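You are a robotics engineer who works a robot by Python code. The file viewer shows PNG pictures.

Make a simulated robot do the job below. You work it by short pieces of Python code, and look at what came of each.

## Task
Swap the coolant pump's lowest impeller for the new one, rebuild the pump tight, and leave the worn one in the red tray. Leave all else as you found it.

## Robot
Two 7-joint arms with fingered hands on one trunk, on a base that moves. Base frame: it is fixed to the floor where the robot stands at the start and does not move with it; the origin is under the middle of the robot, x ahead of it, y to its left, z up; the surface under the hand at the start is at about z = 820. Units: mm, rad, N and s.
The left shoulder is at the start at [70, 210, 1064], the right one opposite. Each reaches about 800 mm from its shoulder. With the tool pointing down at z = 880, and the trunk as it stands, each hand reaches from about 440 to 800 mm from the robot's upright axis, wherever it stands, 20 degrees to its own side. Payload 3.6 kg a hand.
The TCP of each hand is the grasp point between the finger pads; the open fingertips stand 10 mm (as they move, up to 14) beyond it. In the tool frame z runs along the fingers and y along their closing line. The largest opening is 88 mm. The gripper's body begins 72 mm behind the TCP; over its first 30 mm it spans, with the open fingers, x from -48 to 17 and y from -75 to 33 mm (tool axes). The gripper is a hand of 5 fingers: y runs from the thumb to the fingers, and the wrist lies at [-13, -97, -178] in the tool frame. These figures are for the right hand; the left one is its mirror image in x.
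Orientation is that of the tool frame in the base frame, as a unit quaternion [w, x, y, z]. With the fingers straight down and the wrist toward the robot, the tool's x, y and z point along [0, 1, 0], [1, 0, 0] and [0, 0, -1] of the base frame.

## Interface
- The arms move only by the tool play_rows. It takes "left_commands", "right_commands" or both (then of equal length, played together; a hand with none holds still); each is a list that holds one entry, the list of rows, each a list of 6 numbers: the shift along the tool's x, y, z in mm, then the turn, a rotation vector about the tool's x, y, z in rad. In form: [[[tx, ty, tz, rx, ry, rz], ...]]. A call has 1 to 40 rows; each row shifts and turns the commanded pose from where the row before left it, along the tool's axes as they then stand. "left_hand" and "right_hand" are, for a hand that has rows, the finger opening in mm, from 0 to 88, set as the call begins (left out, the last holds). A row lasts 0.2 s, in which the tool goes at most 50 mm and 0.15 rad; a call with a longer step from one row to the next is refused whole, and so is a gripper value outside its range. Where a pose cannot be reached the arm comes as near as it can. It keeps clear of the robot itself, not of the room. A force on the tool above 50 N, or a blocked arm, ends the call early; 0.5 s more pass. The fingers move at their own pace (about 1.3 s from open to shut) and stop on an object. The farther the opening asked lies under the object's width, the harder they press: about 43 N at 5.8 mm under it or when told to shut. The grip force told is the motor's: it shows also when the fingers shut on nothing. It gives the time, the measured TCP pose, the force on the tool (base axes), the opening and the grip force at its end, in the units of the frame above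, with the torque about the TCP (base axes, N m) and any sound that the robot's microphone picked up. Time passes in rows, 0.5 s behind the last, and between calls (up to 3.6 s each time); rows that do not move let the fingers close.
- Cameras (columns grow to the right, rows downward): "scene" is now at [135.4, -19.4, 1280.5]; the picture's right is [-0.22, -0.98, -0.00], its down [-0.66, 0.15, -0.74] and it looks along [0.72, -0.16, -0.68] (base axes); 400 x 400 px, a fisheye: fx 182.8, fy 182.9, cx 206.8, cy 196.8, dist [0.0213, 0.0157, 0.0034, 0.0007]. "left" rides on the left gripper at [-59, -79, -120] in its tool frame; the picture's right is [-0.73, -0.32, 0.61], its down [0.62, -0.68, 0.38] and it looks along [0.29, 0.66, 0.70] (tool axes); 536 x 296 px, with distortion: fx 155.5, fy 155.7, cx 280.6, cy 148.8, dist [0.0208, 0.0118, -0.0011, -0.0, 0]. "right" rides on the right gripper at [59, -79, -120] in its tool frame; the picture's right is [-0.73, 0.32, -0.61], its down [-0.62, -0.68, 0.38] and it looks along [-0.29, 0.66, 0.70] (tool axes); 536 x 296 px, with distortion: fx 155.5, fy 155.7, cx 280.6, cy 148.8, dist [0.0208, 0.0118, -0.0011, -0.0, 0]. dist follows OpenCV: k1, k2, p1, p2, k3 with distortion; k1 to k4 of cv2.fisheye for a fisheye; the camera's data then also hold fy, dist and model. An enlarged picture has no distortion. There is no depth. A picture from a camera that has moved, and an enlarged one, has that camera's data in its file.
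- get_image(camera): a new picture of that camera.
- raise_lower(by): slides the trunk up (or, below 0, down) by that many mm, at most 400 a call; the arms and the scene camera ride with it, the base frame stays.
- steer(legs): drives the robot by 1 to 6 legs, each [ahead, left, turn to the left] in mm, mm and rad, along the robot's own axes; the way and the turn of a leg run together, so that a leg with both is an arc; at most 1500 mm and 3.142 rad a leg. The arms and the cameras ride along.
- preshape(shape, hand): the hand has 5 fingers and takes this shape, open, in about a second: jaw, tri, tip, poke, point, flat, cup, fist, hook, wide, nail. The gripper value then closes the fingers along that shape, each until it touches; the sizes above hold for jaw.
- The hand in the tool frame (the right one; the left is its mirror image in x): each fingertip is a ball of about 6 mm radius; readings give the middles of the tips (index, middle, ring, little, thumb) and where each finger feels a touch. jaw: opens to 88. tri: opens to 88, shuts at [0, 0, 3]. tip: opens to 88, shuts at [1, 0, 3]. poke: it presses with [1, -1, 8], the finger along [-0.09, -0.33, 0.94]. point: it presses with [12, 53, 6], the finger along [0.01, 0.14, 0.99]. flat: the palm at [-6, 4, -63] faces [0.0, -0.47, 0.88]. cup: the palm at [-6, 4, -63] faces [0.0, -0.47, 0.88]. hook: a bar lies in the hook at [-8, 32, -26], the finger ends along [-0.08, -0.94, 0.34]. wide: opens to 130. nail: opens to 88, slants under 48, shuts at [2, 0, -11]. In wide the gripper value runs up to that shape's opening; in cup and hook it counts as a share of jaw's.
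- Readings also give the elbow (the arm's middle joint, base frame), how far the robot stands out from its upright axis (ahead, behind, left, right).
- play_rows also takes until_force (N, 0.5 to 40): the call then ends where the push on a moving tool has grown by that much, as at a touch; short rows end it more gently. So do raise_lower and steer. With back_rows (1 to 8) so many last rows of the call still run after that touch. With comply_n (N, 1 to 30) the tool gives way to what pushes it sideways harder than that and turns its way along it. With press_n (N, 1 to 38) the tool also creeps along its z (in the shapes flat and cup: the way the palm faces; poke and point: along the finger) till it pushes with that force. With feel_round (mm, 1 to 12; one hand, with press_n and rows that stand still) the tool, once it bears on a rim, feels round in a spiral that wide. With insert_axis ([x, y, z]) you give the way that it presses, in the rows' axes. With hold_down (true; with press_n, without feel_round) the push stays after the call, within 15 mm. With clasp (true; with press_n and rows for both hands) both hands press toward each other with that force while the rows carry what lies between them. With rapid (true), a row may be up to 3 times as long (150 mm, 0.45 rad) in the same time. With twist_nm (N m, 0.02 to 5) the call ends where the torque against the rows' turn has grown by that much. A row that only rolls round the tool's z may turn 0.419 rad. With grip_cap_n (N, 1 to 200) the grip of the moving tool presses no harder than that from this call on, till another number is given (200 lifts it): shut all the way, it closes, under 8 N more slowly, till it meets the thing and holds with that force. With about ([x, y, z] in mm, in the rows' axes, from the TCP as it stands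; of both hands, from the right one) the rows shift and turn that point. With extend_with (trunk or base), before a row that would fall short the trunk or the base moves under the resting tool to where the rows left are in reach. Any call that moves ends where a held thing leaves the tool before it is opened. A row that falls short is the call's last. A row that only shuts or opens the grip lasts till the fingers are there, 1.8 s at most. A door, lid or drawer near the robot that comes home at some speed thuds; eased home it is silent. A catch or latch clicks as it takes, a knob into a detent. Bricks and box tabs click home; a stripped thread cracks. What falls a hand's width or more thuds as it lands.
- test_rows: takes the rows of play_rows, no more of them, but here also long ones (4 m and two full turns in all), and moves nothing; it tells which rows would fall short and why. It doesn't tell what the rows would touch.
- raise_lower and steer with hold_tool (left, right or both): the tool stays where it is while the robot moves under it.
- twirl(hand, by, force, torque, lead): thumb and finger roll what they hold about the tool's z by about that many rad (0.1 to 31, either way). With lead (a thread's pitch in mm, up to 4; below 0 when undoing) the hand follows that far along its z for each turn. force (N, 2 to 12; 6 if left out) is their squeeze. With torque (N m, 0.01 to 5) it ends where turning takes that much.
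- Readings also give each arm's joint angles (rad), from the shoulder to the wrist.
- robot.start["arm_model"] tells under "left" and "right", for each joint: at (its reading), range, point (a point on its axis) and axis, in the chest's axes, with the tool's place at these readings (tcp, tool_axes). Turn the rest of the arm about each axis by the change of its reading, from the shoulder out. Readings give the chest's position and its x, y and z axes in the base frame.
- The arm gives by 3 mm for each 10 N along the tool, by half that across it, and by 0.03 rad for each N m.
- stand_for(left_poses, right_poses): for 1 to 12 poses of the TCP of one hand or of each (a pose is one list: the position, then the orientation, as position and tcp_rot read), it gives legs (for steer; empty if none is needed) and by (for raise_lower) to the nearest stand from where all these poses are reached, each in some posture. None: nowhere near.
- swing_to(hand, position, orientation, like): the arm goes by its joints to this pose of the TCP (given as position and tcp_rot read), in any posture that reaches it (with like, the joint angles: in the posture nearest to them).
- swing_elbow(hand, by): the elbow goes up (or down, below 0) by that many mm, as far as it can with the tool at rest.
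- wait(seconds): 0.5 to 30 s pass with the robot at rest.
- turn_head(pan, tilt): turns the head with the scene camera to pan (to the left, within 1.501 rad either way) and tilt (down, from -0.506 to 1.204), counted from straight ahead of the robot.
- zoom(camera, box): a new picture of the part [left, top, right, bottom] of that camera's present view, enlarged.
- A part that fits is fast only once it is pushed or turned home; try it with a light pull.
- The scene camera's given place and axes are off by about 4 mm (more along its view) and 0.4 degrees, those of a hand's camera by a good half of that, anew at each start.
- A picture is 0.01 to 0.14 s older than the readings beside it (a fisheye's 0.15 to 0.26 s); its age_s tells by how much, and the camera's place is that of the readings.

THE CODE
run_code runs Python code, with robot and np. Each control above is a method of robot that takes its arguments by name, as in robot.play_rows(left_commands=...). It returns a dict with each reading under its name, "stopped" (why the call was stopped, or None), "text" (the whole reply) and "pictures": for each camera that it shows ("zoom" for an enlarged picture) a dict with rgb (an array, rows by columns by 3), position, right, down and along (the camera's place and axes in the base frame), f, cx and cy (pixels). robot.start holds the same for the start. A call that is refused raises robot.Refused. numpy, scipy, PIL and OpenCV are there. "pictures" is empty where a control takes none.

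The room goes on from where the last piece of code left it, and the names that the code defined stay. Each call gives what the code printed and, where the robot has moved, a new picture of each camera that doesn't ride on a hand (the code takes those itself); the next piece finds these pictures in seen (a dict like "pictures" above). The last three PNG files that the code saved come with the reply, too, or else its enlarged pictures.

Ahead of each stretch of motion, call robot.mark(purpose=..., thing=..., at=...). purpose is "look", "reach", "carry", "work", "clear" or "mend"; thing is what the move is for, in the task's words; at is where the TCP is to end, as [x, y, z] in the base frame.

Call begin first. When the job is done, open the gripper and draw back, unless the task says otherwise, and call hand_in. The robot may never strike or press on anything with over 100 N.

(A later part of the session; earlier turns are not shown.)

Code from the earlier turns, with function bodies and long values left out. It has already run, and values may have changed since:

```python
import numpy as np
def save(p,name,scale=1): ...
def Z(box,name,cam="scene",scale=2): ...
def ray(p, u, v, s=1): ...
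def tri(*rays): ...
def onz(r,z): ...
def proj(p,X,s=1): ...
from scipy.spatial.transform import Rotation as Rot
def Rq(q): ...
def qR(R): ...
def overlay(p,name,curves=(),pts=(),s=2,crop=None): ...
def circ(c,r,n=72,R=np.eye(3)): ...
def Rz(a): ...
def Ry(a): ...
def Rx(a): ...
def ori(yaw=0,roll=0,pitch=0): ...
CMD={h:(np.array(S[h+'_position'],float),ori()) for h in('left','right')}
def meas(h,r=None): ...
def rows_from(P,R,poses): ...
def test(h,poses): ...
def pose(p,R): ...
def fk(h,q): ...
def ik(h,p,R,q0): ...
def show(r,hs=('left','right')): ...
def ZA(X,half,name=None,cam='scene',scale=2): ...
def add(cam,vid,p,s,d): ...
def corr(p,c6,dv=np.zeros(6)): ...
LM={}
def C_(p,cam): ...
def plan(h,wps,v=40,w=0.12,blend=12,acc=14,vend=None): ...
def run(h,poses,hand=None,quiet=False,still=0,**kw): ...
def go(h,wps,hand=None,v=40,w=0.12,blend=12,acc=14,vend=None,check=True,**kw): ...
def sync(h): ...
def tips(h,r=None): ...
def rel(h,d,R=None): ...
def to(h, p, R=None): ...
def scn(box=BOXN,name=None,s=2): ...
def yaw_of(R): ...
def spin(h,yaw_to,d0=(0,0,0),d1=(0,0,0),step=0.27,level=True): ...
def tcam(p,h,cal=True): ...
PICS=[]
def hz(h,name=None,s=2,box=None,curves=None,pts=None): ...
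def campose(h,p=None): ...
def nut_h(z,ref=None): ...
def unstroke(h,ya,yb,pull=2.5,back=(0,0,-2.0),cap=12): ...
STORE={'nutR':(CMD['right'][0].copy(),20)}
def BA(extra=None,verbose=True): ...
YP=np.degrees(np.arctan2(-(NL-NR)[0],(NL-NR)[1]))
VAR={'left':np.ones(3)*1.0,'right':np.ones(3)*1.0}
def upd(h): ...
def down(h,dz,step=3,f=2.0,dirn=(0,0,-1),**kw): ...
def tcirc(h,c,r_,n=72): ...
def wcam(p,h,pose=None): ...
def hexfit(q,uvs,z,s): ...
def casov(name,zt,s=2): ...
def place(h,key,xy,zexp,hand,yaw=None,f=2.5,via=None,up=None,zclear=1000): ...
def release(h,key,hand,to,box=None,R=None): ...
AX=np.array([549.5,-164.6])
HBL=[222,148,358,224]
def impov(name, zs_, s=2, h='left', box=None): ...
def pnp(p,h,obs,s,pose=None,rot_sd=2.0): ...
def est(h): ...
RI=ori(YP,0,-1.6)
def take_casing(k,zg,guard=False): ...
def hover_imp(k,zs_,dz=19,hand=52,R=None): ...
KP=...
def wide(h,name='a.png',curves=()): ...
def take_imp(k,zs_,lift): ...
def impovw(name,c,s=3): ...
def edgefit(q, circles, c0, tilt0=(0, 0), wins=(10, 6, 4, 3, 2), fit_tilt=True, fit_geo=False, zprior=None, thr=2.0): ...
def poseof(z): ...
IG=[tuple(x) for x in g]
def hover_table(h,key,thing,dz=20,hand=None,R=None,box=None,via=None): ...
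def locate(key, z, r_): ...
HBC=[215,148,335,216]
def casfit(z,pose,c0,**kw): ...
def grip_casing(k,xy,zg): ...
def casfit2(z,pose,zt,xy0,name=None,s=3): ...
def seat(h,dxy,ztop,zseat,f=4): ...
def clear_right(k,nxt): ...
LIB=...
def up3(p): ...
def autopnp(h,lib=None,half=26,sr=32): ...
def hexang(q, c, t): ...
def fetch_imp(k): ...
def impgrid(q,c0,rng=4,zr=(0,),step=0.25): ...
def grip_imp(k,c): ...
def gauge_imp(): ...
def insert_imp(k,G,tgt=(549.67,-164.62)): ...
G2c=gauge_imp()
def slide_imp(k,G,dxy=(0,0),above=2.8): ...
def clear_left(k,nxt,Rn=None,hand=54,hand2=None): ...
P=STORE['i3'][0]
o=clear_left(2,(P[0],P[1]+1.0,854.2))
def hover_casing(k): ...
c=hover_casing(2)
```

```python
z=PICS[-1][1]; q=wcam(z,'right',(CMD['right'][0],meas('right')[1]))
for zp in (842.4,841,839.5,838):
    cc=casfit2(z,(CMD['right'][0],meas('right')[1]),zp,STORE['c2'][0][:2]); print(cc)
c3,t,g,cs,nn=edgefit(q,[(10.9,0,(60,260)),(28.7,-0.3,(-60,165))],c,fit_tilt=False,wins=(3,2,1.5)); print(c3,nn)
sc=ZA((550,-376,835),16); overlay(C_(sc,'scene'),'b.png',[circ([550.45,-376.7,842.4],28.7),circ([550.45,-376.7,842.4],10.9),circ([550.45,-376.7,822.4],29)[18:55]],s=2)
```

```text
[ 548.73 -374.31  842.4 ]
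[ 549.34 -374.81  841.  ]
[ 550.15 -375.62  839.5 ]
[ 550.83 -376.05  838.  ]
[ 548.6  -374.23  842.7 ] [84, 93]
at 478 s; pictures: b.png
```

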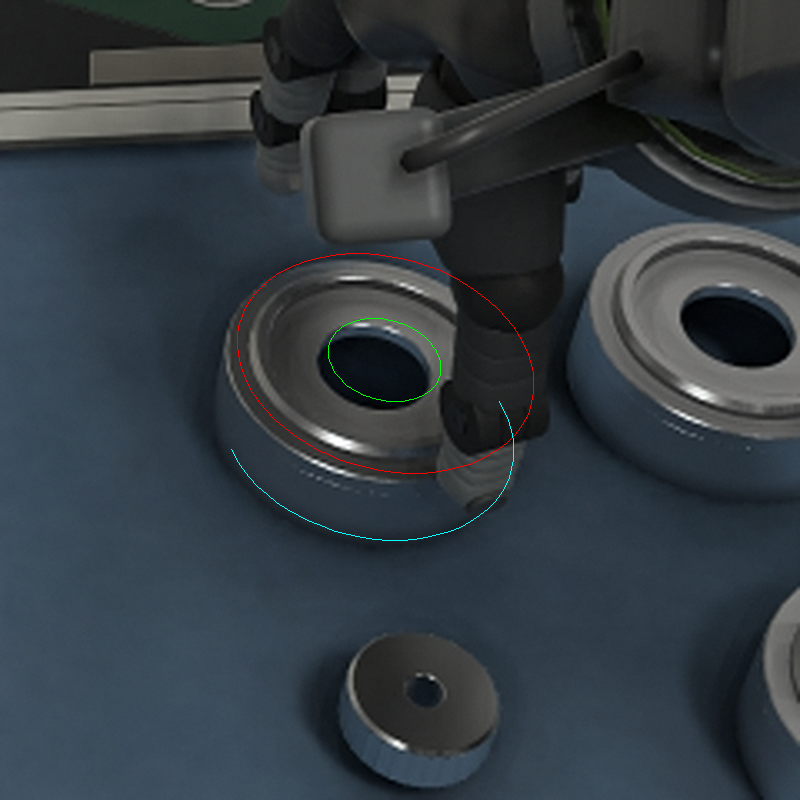

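```python
zt=grip_casing(2,(548.8,-374.4),837.6); print(zt)
w=wide('right','a.png')
```

```text
[[6.7, 26.7, 3.6], [-6.6, 28.1, 2.9], None, None, [-1.0, -28.9, 1.9]] [-0.07, 0.09, 0.01] 50.3
[0.04 0.35 0.02] [ 549.51 -164.51  928.21] [0.5, -0.4, -1.5]
904.2
{'shaft': (1133, 389), 'tipL': (767, -65), 'tipR': (1583, 649), 'boltBL': (449, 199), 'labTL': (354, 638), 'labBL': (309, 697), 'boltFL': (149, 513)}
at 485 s; pictures: scene, a.png
```

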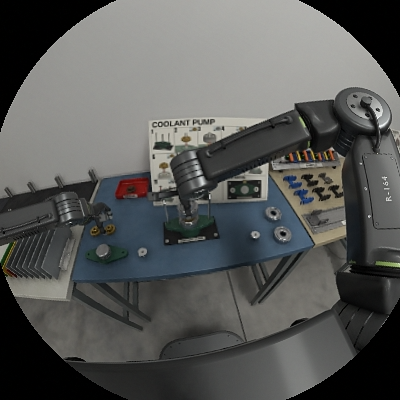

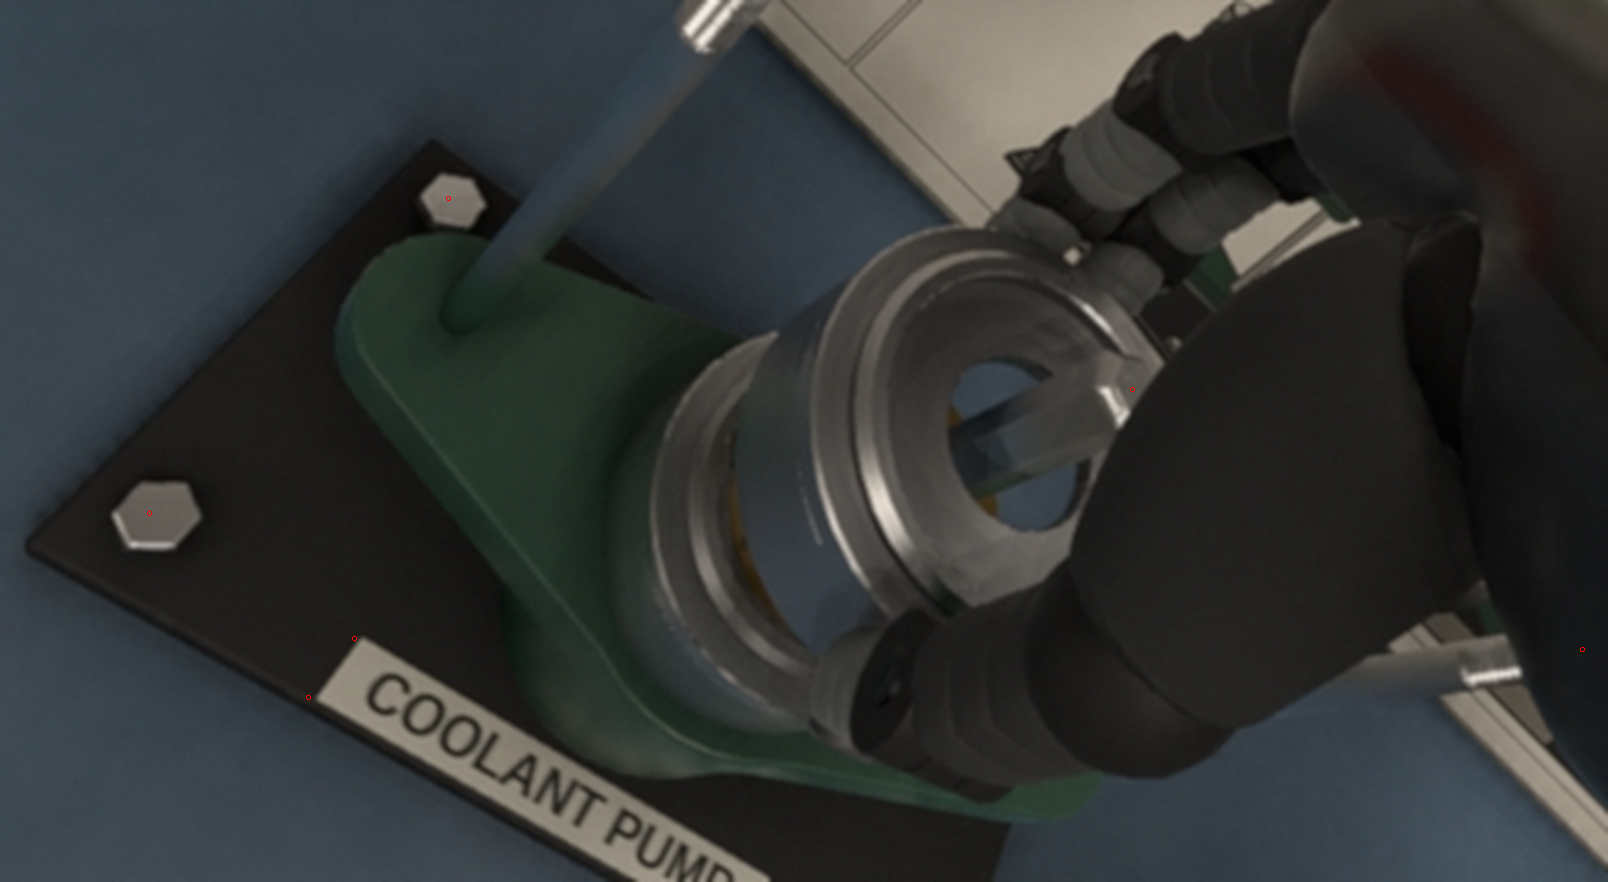

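```python
obsR={'boltBL':(453,200),'boltFL':(157,513),'labTL':(361,637),'labBL':(316,697)}
LIB['right']=(w,obsR)
pp=pnp(w,'right',obsR,3,(CMD['right'][0],meas('right')[1]))
hb=hz('right',None,box=HBC)
c=casfit2(hb,pp,pp[0][2]+4.2,pp[0][:2],'a.png',s=2); print(c)
q=wcam(hb,'right',pp)
c3,t,g,cs,nn=edgefit(q,[(10.9,0,(60,260)),(28.7,-0.3,(20,165))],c,fit_tilt=False,wins=(3,2,1.5)); print(c3,nn)
# lower casing as seen
q=wcam(w,'right',pp)
c4,t,g,cs,nn=edgefit(q,[(28.7,-0.3,(70,190))],[550,-164,889],fit_tilt=False,wins=(3,2,1.5),zprior=(889,0.001)); print(c4,nn); overlay(q,'b.png',cs,s=3)
```

```text
pnp [ 549.15 -163.77  928.66] rot [ 0.09 -0.1  -0.35] sd [0.32 0.24 0.97] res [ 0.33 -0.15  0.17  0.16 -0.22  0.42 -0.24 -0.44]
[ 549.52 -165.01  932.86]
[ 549.05 -164.6   933.8 ] [83, 60]
[ 550.66 -163.52  889.  ] [49]
at 485 s; pictures: a.png, b.png
```

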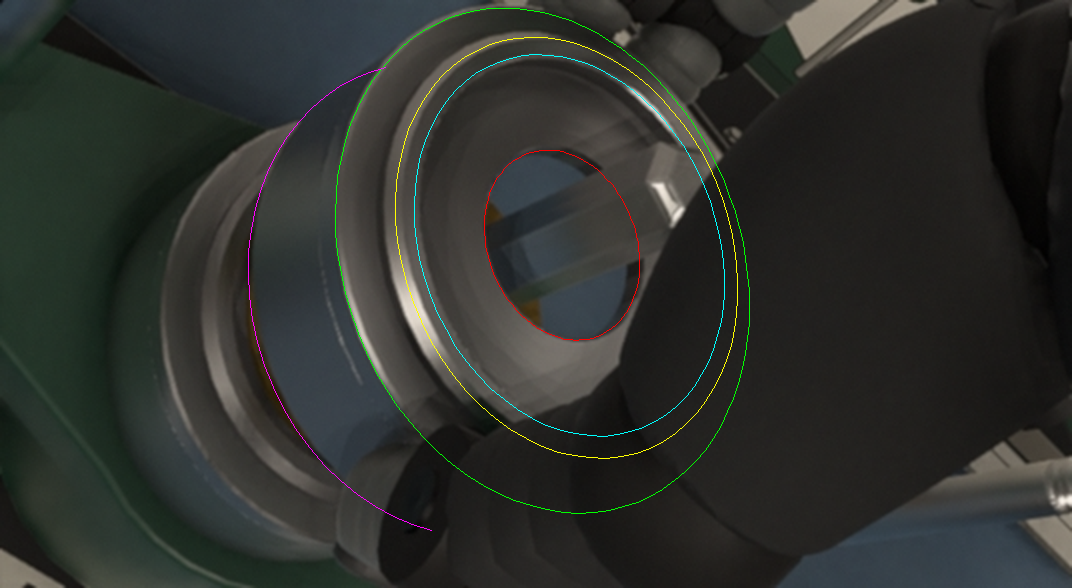

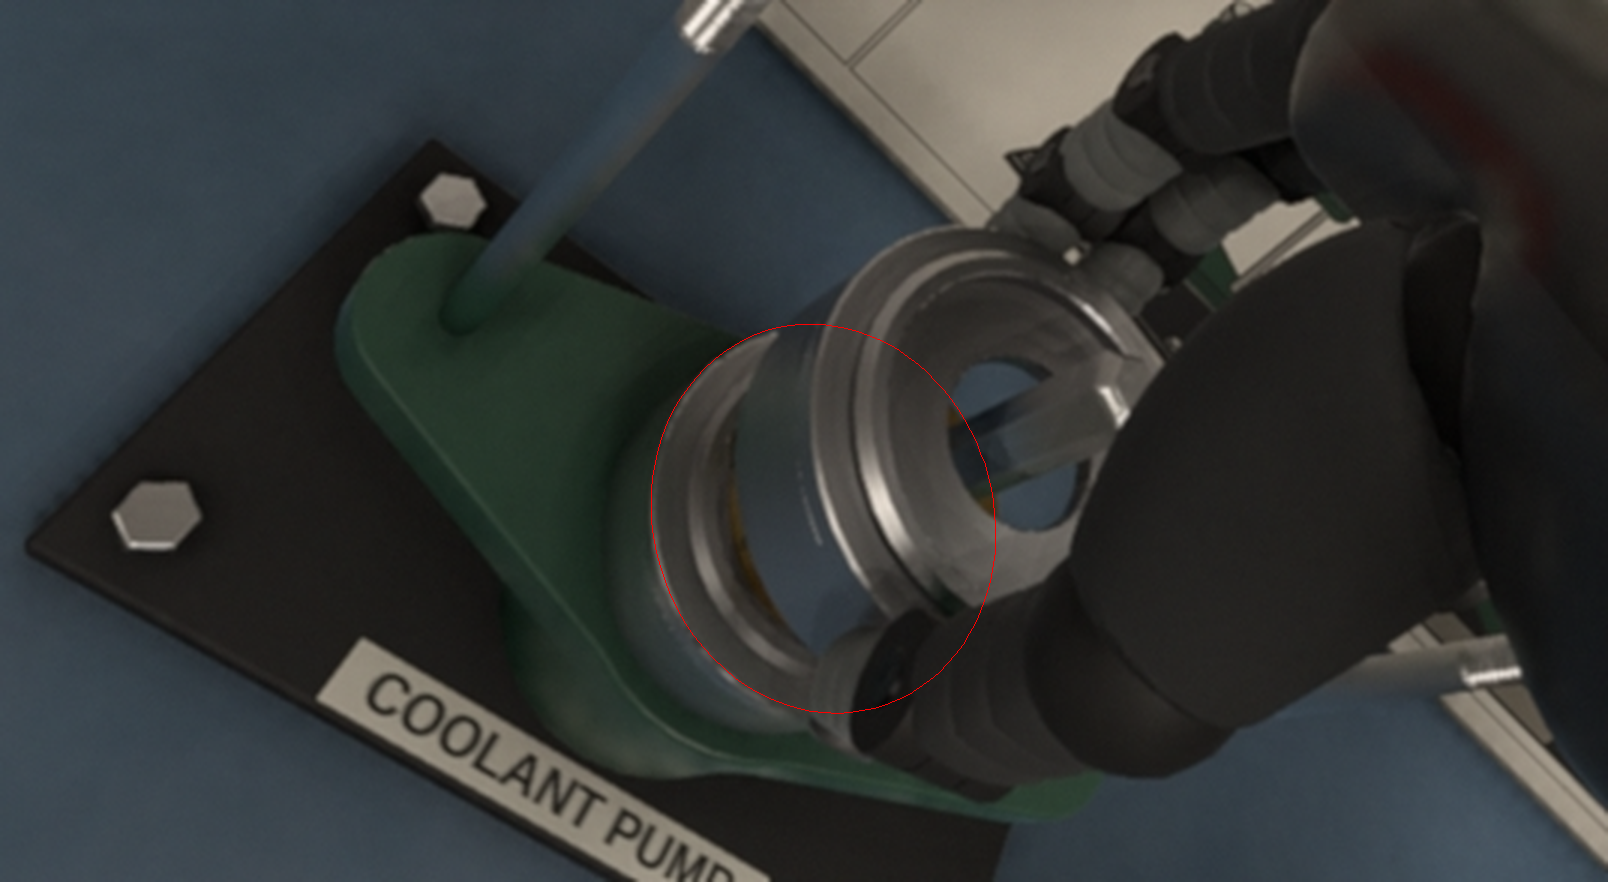

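```python
r=seat('right',(0.6,0.6),zt+6,zt)
pq,w2=autopnp('right')
hb=hz('right',None,box=HBC)
c=casfit2(hb,pq,pq[0][2]+4.6,pq[0][:2],'a.png',s=2); print(c)
```

```text
t 488.2 stopped: stopped in row 12 (right hand): the force on the tool changed by as much as was asked; the commanded pose now lies on the row's line, as far along as the tool got
right [ 549.9 -163.8  900.9] dev [0. 0. 0.] rot [0. 0. 0.] F [-0.3, 0.3, -0.7] T [0.02, -0.03, 0.0] w 49.8 gf 14.0
  | right_fingertips: [[7.3, 29.5, 3.0], [-9.3, 31.2, 3.5], [-21.4, -4.3, -54.8], [-31.7, -5.3, -59.2], [-0.8, -31.7, 3.6]]
  | right_touch: [[6.8, 26.5, 2.6], [-6.9, 27.7, 4.1], -, -, [-0.3, -29.3, 2.4]]
  | right joints allow a turn about the tool's z of: [1.571, -0.873]
  | stopped in row 12 (right hand): the force on the tool changed by as much as was asked; the commanded pose now lies on the row's line, as far along as the tool got
[ 550.11 -163.91  903.62]
{'boltBL': (np.int64(492), np.int64(144)), 'labTL': (np.int64(400), np.int64(616)), 'labBL': (np.int64(351), np.int64(681))}
pnp [ 549.53 -163.61  903.72] rot [ 0.14 -0.15 -1.  ] sd [0.32 0.22 0.91] res [ 0.87  0.12 -0.58  0.29 -0.16 -0.37]
[ 549.93 -165.14  908.32]
at 488 s; pictures: scene, a.png
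```

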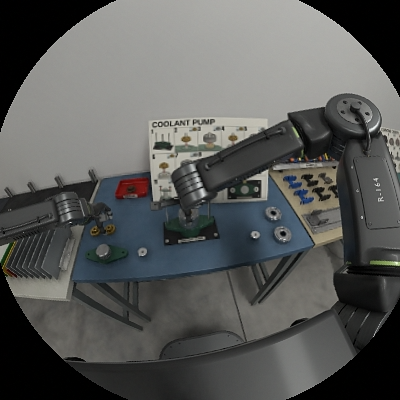

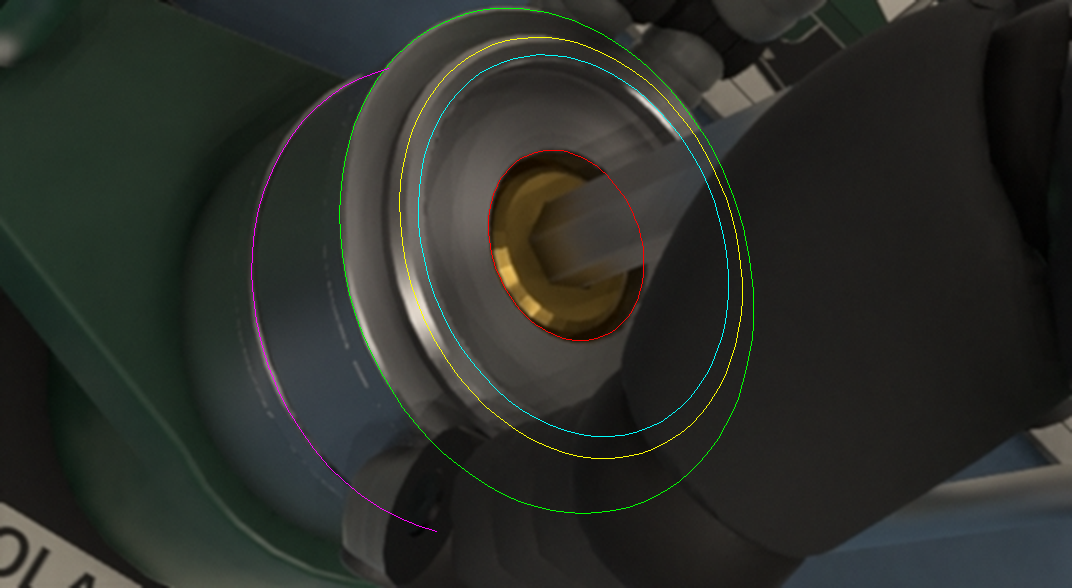

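```python
def clear_right(k,nxt,Rn=None,hand2=None):
    robot.mark(purpose="clear",thing="casing %d"%k,at=[float(x) for x in nxt])
    r=run('right',[],hand=70,still=1,quiet=True)
    P,R=CMD['right']; Rn=ori(YP) if Rn is None else Rn
    r=go('right',[((P[0],P[1],992),R),((P[0]-3,-270,1003),R),((nxt[0],nxt[1],max(nxt[2]+60,930)),Rn),(nxt,Rn)],hand=hand2,blend=14,quiet=True); upd('right')
    sc=ZA((AX[0],AX[1],869+20*k),19); zs_=869+20*k
    overlay(C_(sc,'scene'),'b.png',[circ([*AX,zs_],28.6),circ([*AX,zs_-20],28.8)[18:55]],s=3)
    return sc
P=STORE['c3'][0]
sc=clear_right(2,(P[0]-0.8,P[1]+1.0,858))
def fit_imp_table(k):
    z=hz('left',None,box=HBL); q=wcam(z,'left',(CMD['left'][0],meas('left')[1])); P=STORE['i%d'%k][0]
    c0,s_=impgrid(q,[P[0],P[1],834.3],zr=(-1.5,-0.75,0,0.75,1.5))
    c,t,g,cs,nn=edgefit(q,IG,c0,fit_tilt=False,wins=(3,2,1.5),zprior=(833.8,0.3)); a=hexang(q,c,t); print(c,s_,nn,'hex',a,CMD['left'][0],est('left')); overlay(q,'a.png',cs,s=2); return c,a
c,a=fit_imp_table(3)
```

```text
[596.29 103.79 834.74] 7.879265763240009 [144, 142, 142] hex -4.0 [596.89 104.2  854.43] [596.45 105.17 854.71]
at 494 s; pictures: scene, b.png, a.png
```

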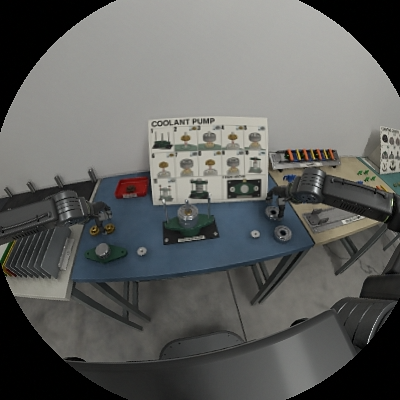

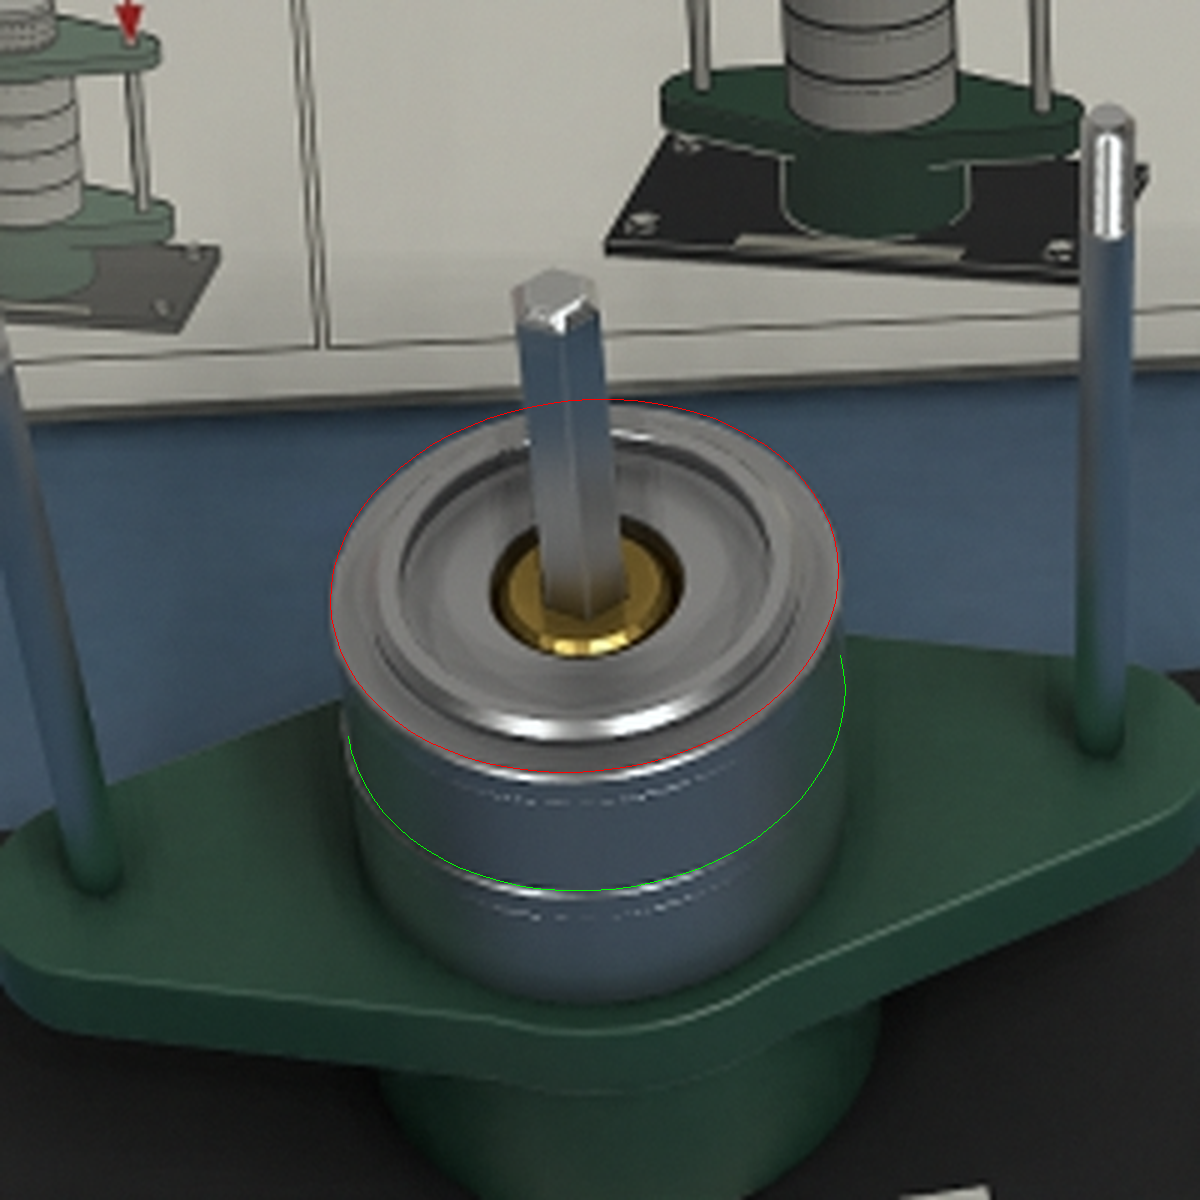

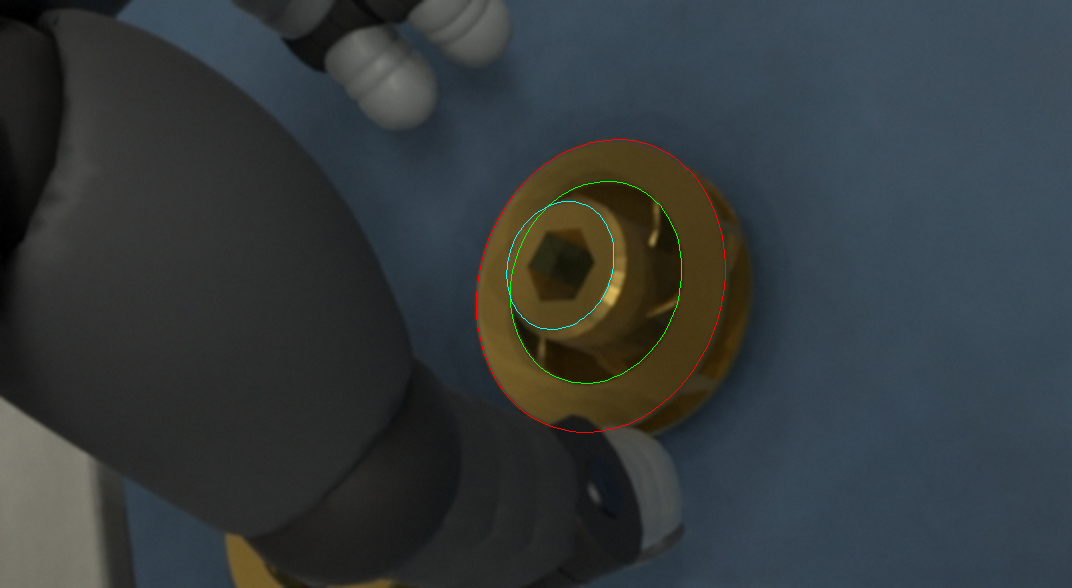

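```python
def grip_imp(k,c,a):
    robot.mark(purpose="reach",thing="impeller %d"%k,at=[float(x) for x in c])
    r=go('left',[((c[0],c[1],c[2]),None)],v=10,acc=6,quiet=True)
    r=run('left',[],hand=0,still=2,grip_cap_n=10,quiet=True); print(r['left_mean force'],r.get('left_touch'),r['left_grip_width'])
    tt=r['left_touch']; assert all(tt[i] is not None and tt[i][2]<6 for i in(0,1,4)) and r['left_grip_width']>29
    robot.mark(purpose="carry",thing="impeller %d"%k,at=[AX[0],AX[1],860+20*k])
    P=CMD['left'][0]; R2=Rz(-2.3-a)@RI; x,y=AX[0]+1.2,AX[1]-0.5
    r=go('left',[((P[0],P[1],900),None),((570,-30,998),None),((x,y+8,998),R2),((x,y,990),R2),((x,y,971.5),R2)],blend=14,quiet=True,vend=9); upd('left')
    return r
r=grip_imp(3,(596.4,103.9,833.0),a)
G3=gauge_imp()
```

```text
[0.24, 0.24, -0.2] [[-6.6, 17.5, 3.4], [5.6, 18.0, 3.2], None, None, [1.1, -20.2, 3.5]] 33.2
{'tipR': (np.int64(1102), np.int64(159)), 'boltBR': (np.int64(1323), np.int64(301)), 'labTR': (np.int64(1406), np.int64(703)), 'labBR': (np.int64(1448), np.int64(759))}
pnp [ 548.7  -164.61  970.79] rot [-1.47  1.81  0.56] sd [0.42 0.17 0.72] res [-0.8  -0.19  0.35  1.45  0.86 -0.25  0.12 -0.68]
shroud [ 548.77 -164.07  972.33] tilt [1.45 0.63] hex -3.0 bottom [ 548.65 -163.79  961.34] [100, 123, 142]
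at 500 s; pictures: scene, b.png
```

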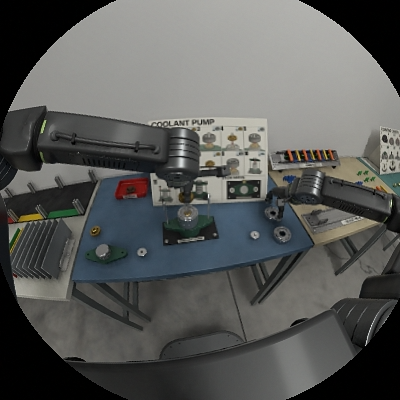

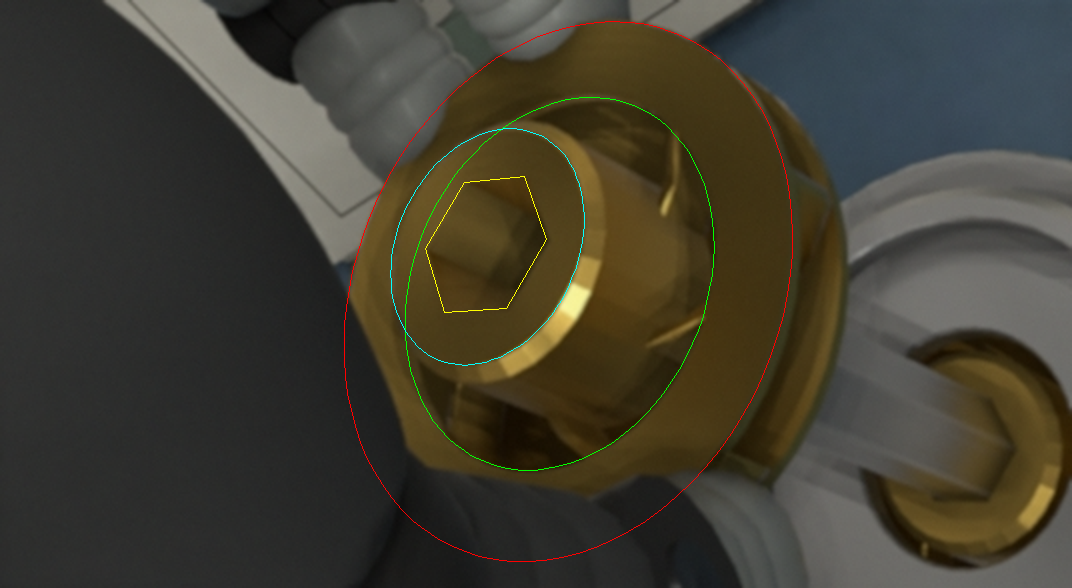

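```python
def insert_imp(k,G,tgt=(549.55,-164.62),tilt_gain=0.7):
    pp,c,t,a,bot=G; P,R=CMD['left']
    dR=Rz(-2.3-a)@Rot.from_rotvec(-tilt_gain*np.radians([t[0],t[1],0])).as_matrix()
    R2=dR@R; off2=dR@(bot-pp[0])
    d=np.array(tgt)-(pp[0]+off2)[:2]; T=P+np.r_[d,0]
    gap=bot[2]-954.8
    zs=[P[2]-1.5,P[2]-gap+2]+list(P[2]-gap+0.5-1.5*np.arange(8))
    poses=[(np.array([T[0],T[1],z]),R2) for z in zs]
    r=run('left',poses,until_force=3,quiet=True)
    if r['stopped']:
        CMD['left']=(np.array([T[0],T[1],est('left')[2]]),R2); VAR['left'][2]=0.7
        print('d',d,CMD['left'][0],'shroud z',CMD['left'][0][2]-P[2]+c[2])
        robot.mark(purpose="work",thing="impeller %d"%k,at=[549.7,-164.6,950])
        P1=CMD['left'][0]
        r=run('left',[(P1,Rz(b)@R2) for b in (0,-2,-4,-6,-3,0,3,6,3,0)],hand=0,press_n=3,grip_cap_n=11)
        Pm=est('left'); print(Pm); CMD['left']=(np.array([P1[0],P1[1],Pm[2]]),R2); VAR['left'][2]=0.7
    return r
r=insert_imp(3,G3)
G3c=gauge_imp()
```

```text
{'boltBR': (np.int64(1303), np.int64(290)), 'labTR': (np.int64(1379), np.int64(713)), 'labBR': (np.int64(1422), np.int64(772)), 'boltFR': (np.int64(1576), np.int64(612))}
pnp [ 550.07 -165.11  952.85] rot [0.1  0.16 0.49] sd [0.36 0.29 1.1 ] res [-0.47  0.84  0.19 -0.1  -0.67  0.17  0.85 -0.73]
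shroud [ 549.81 -164.44  954.77] tilt [-0.4   0.57] hex -3.5 bottom [ 549.7  -164.52  943.77] [100, 121, 149]
at 503 s; pictures: scene, b.png
```

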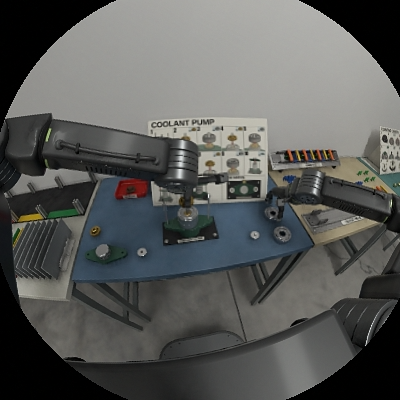

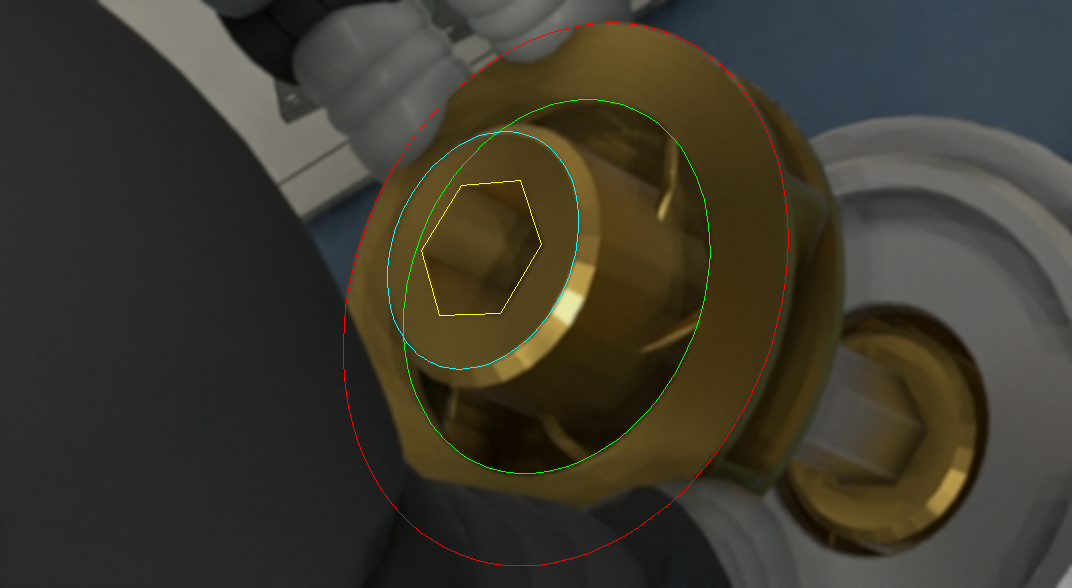

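```python
r=slide_imp(3,G3c,(0,0),above=2.5)
hz('left','a.png',box=HBL)
```

```text
t 505.3 stopped: None
left [ 549.9 -165.5  922.3] dev [-1.13  0.13 -0.28] rot [ 0.1  0.7 -0.3] F [-0.4, -1.6, 0.9] T [0.02, 0.0, 0.04] w 33.0 gf 9.9
  | left_fingertips: [[-7.0, 21.3, 4.1], [8.0, 21.8, 2.9], [21.1, -3.9, -54.8], [30.8, -5.2, -58.4], [0.4, -24.0, 1.7]]
  | left_touch: [[-5.3, 18.1, 3.1], [6.6, 18.7, 2.1], -, -, [0.4, -20.1, 1.8]]
  | left joints allow a turn about the tool's z of: [2.443, -1.047]
[ 551.03 -165.63  922.58] [ 550.76 -165.31  924.2 ]
at 505 s; pictures: scene, a.png
```

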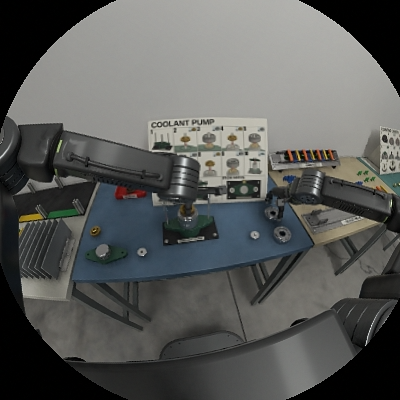

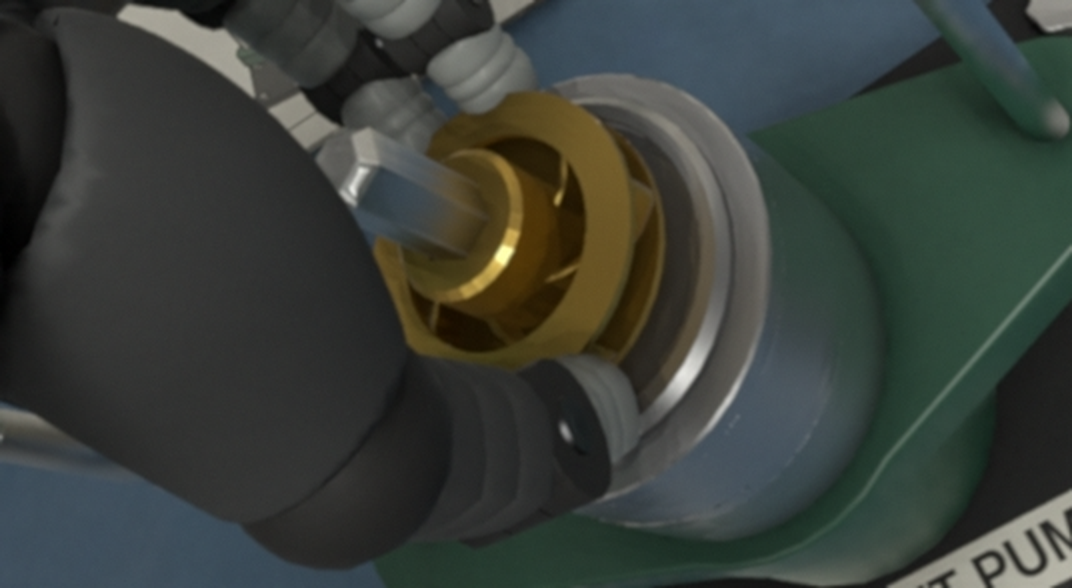

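```python
P=STORE['i4'][0]
o=clear_left(3,(P[0],P[1]+0.5,854.2))
def fit_casing_table(k):
    P=STORE['c%d'%k][0]; z=hz('right',None,box=HBC); pose=(CMD['right'][0],meas('right')[1])
    c=casfit2(z,pose,842.4,P[:2],'a.png',s=2); q=wcam(z,'right',pose)
    c3,t,g,cs,nn=edgefit(q,[(10.9,0,(60,260)),(28.7,-0.3,(-60,165))],c,fit_tilt=False,wins=(3,2,1.5))
    print(c,c3,nn,P,CMD['right'][0],est('right')); return c
c=fit_casing_table(3)
```

```text
[ 544.68 -450.21  842.4 ] [ 544.48 -450.07  842.78] [84, 91] [ 544.98 -448.44  837.43] [ 544.03 -447.5   857.44] [ 543.58 -447.3   856.38]
at 511 s; pictures: scene, b.png, a.png
```

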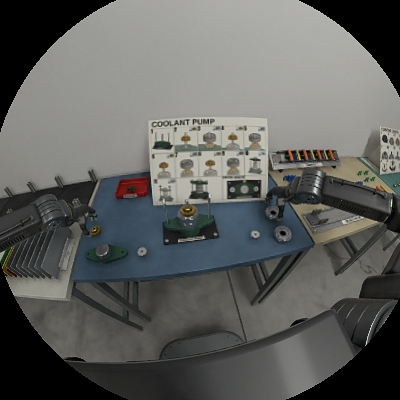

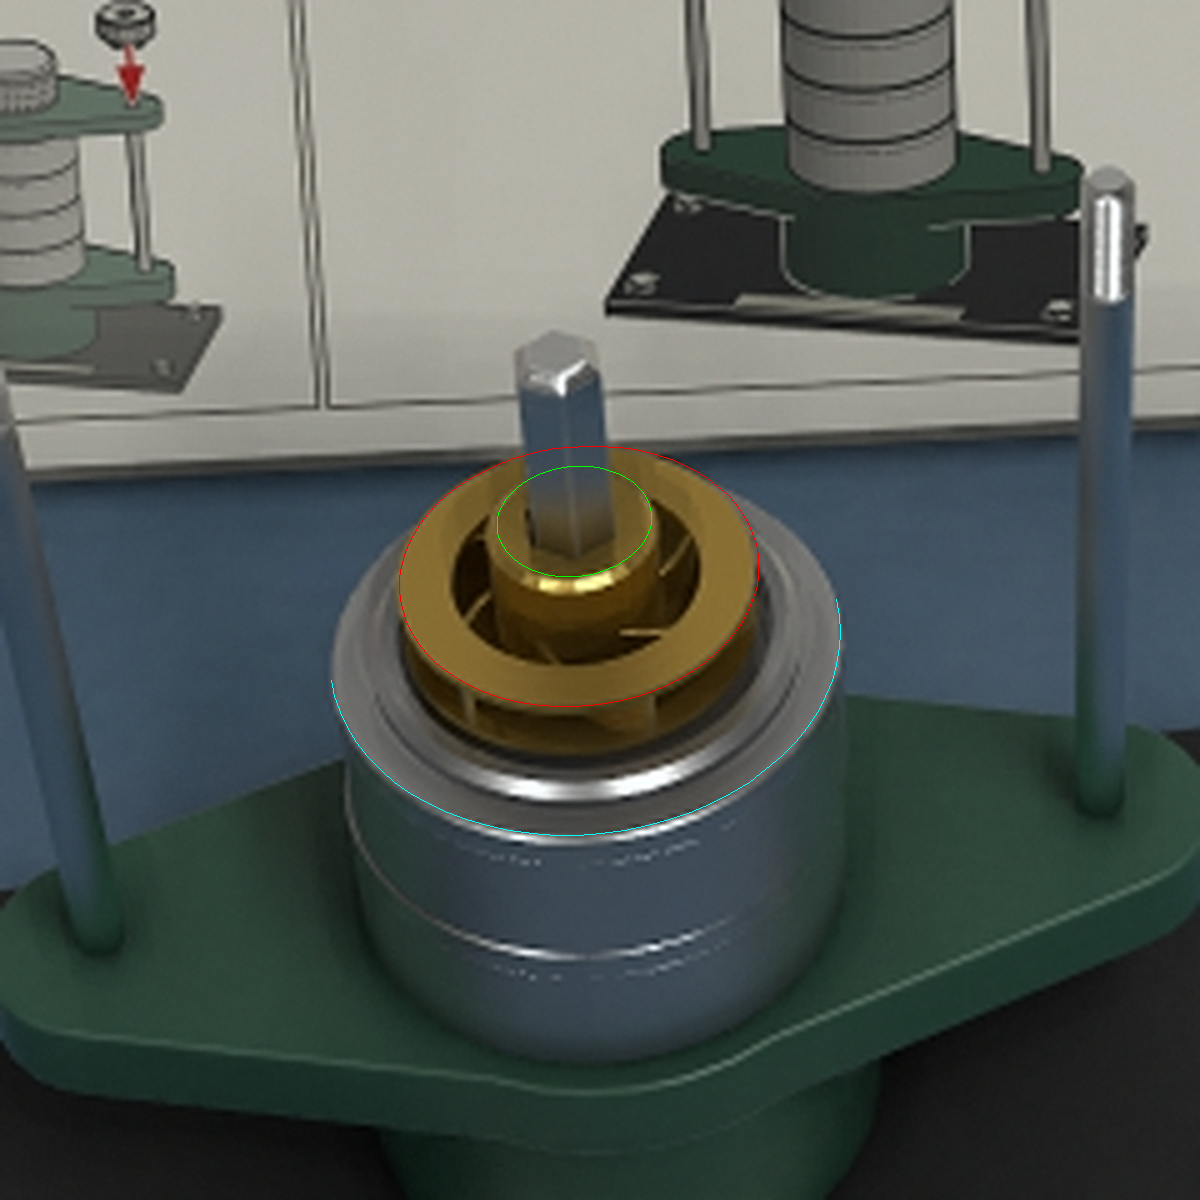

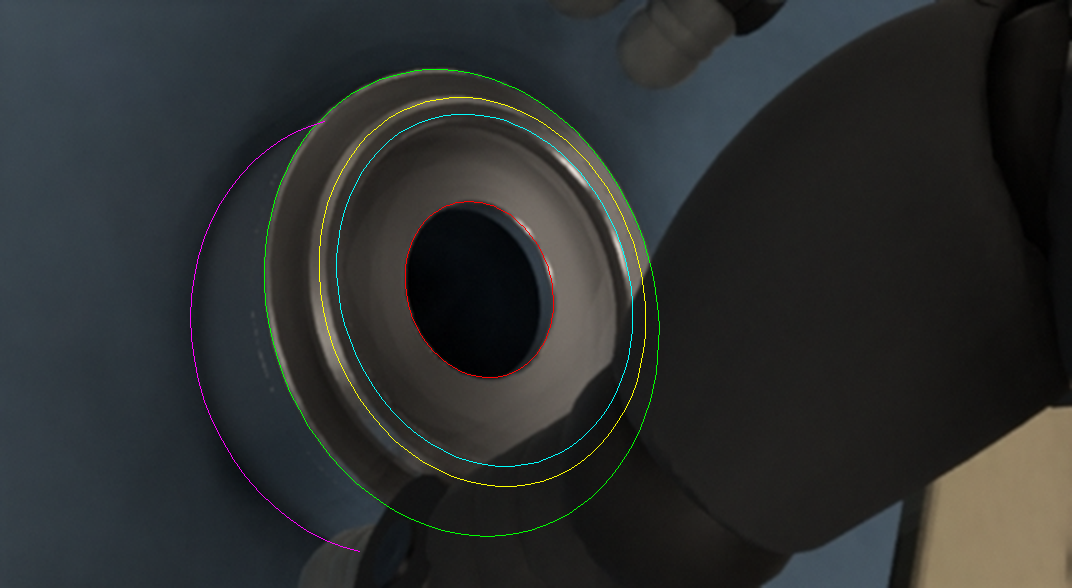

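```python
robot.mark(purpose="reach",thing="casing 3",at=[544.6,-450.2,837.6])
zt=grip_casing(3,(544.6,-450.2),837.6); print(zt)
def gauge_casing(dz=4.4):
    pp,w=autopnp('right')
    hb=hz('right',None,box=HBC)
    c=casfit2(hb,pp,pp[0][2]+dz,pp[0][:2],'a.png',s=2)
    q=wcam(hb,'right',pp)
    c3,t,g,cs,nn=edgefit(q,[(10.9,0,(60,260)),(28.7,-0.3,(20,165))],c,fit_tilt=False,wins=(3,2,1.5)); print(c,c3,nn)
    overlay(wcam(w,'right',pp),'b.png',[],[LM[k] for k in KP['right']],s=3)
    return pp,c,c3
GC=gauge_casing()
```

```text
[[6.7, 25.9, 3.1], [-7.1, 27.1, 2.6], None, None, [-0.5, -29.9, 3.0]] [-0.07, -0.04, -0.07] 50.8
[-0.19 -0.61 -3.01] [ 549.45 -164.75  947.22] [-0.5, 0.0, -1.4]
924.2
{'boltBL': (np.int64(424), np.int64(233)), 'labTL': (np.int64(333), np.int64(647)), 'labBL': (np.int64(290), np.int64(704))}
pnp [ 548.61 -164.72  947.25] rot [ 0.03 -0.03 -0.24] sd [0.39 0.3  1.21] res [ 0.22 -0.04 -0.1   0.6  -0.09 -0.55]
[ 548.25 -165.29  951.65] [ 547.57 -164.86  952.87] [84, 59]
at 519 s; pictures: scene, a.png, b.png
```

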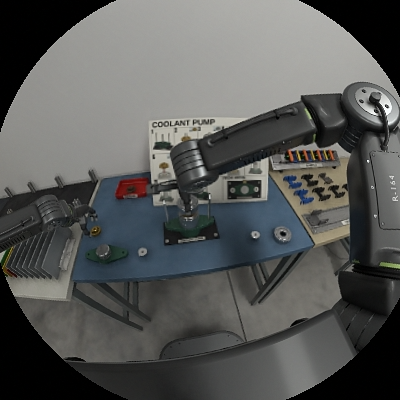

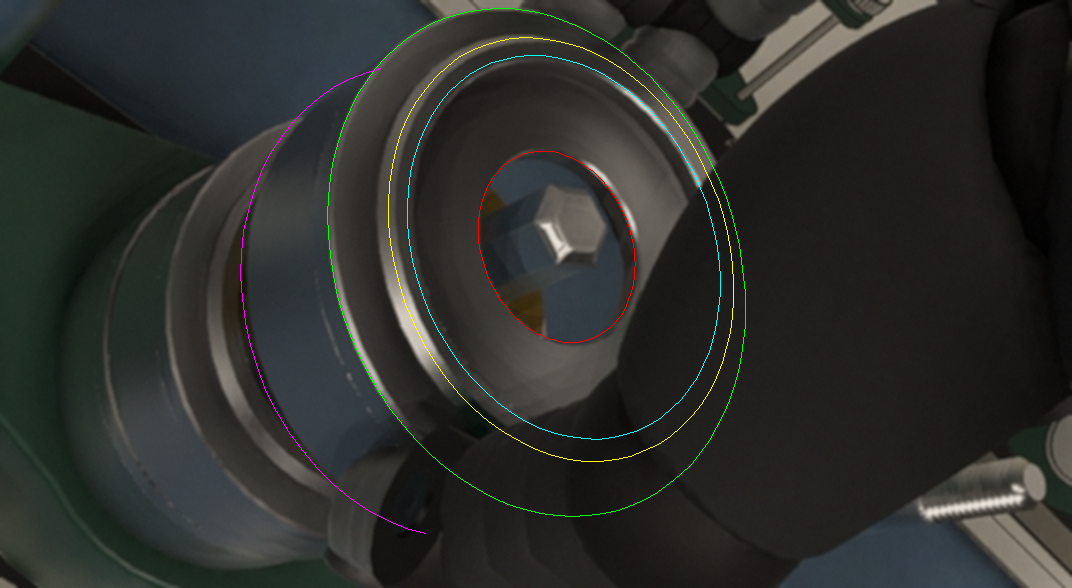

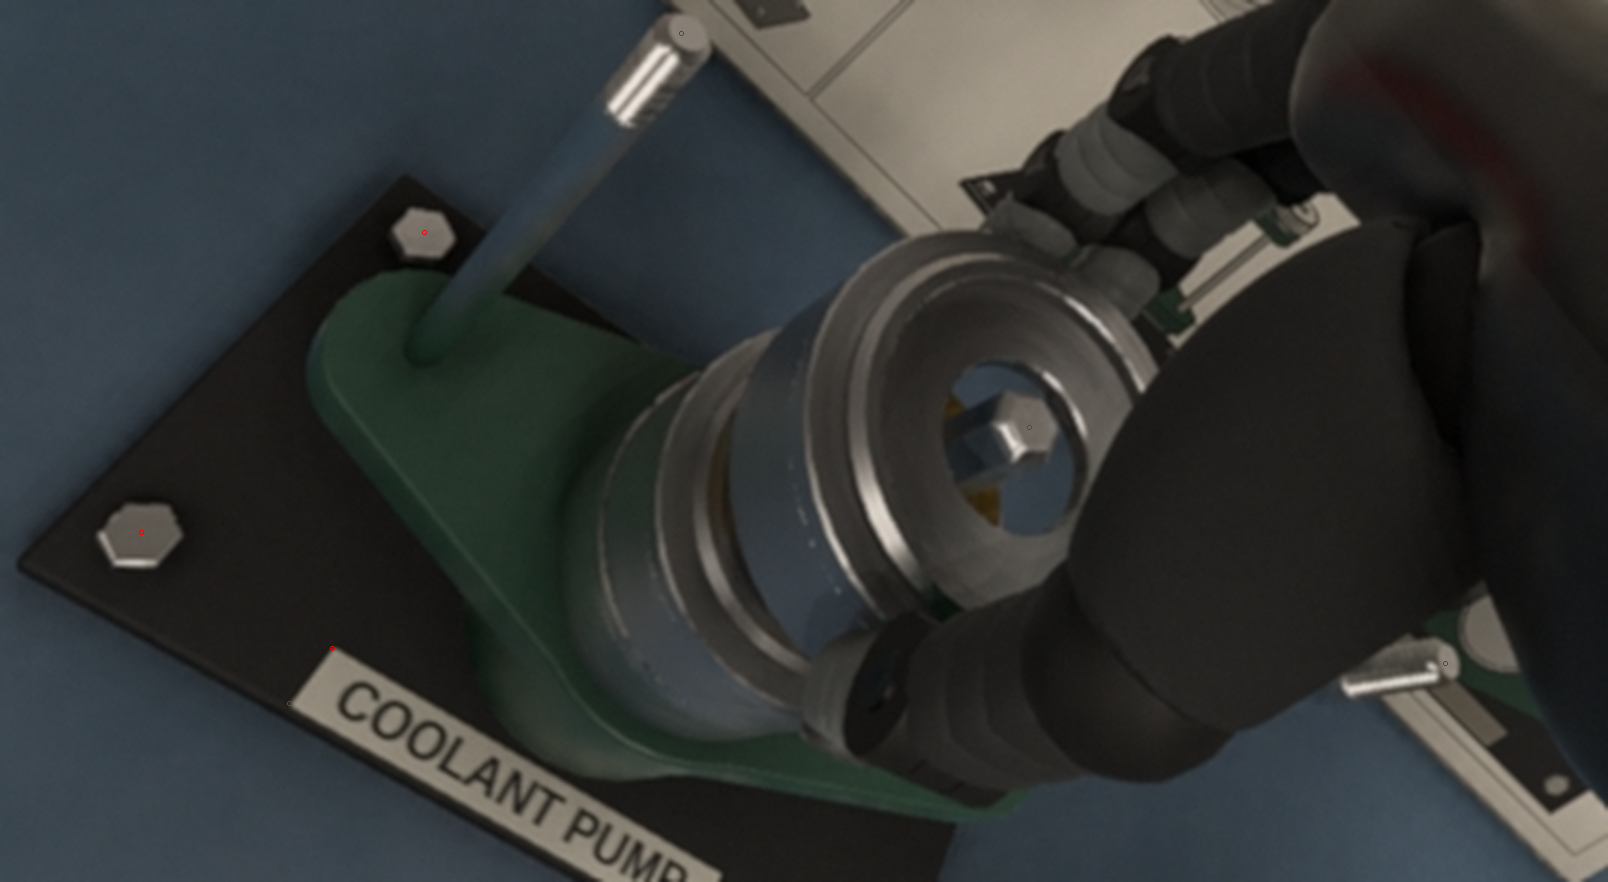

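```python
r=seat('right',(1.5,0.5),zt+6,zt)
GC=gauge_casing()
```

```text
t 522.2 stopped: stopped in row 12 (right hand): the force on the tool changed by as much as was asked; the commanded pose now lies on the row's line, as far along as the tool got
right [ 549.9 -162.9  920.1] dev [0. 0. 0.] rot [0. 0. 0.] F [1.0, 1.2, -0.6] T [-0.02, -0.02, -0.01] w 50.2 gf 13.7
  | right_fingertips: [[6.7, 29.4, 2.7], [-6.2, 29.7, 3.7], [-20.4, -2.3, -55.3], [-31.4, -3.8, -59.3], [0.6, -33.9, 2.9]]
  | right_touch: [[6.8, 25.6, 3.0], [-5.3, 26.7, 3.6], -, -, [-0.4, -29.9, 2.6]]
  | right joints allow a turn about the tool's z of: [1.571, -2.443]
  | stopped in row 12 (right hand): the force on the tool changed by as much as was asked; the commanded pose now lies on the row's line, as far along as the tool got
[ 550.95 -164.25  923.04]
{'boltBL': (np.int64(456), np.int64(193)), 'boltFL': (np.int64(157), np.int64(512)), 'labTL': (np.int64(364), np.int64(639)), 'labBL': (np.int64(318), np.int64(701))}
pnp [ 550.14 -163.69  923.92] rot [ 0.04 -0.14 -0.74] sd [0.31 0.23 0.94] res [ 0.98  0.24 -0.55  0.32 -0.16  0.35 -0.09 -0.87]
[ 549.46 -164.83  928.32] [ 548.93 -164.53  929.2 ] [84, 60]
at 522 s; pictures: scene, a.png, b.png
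```

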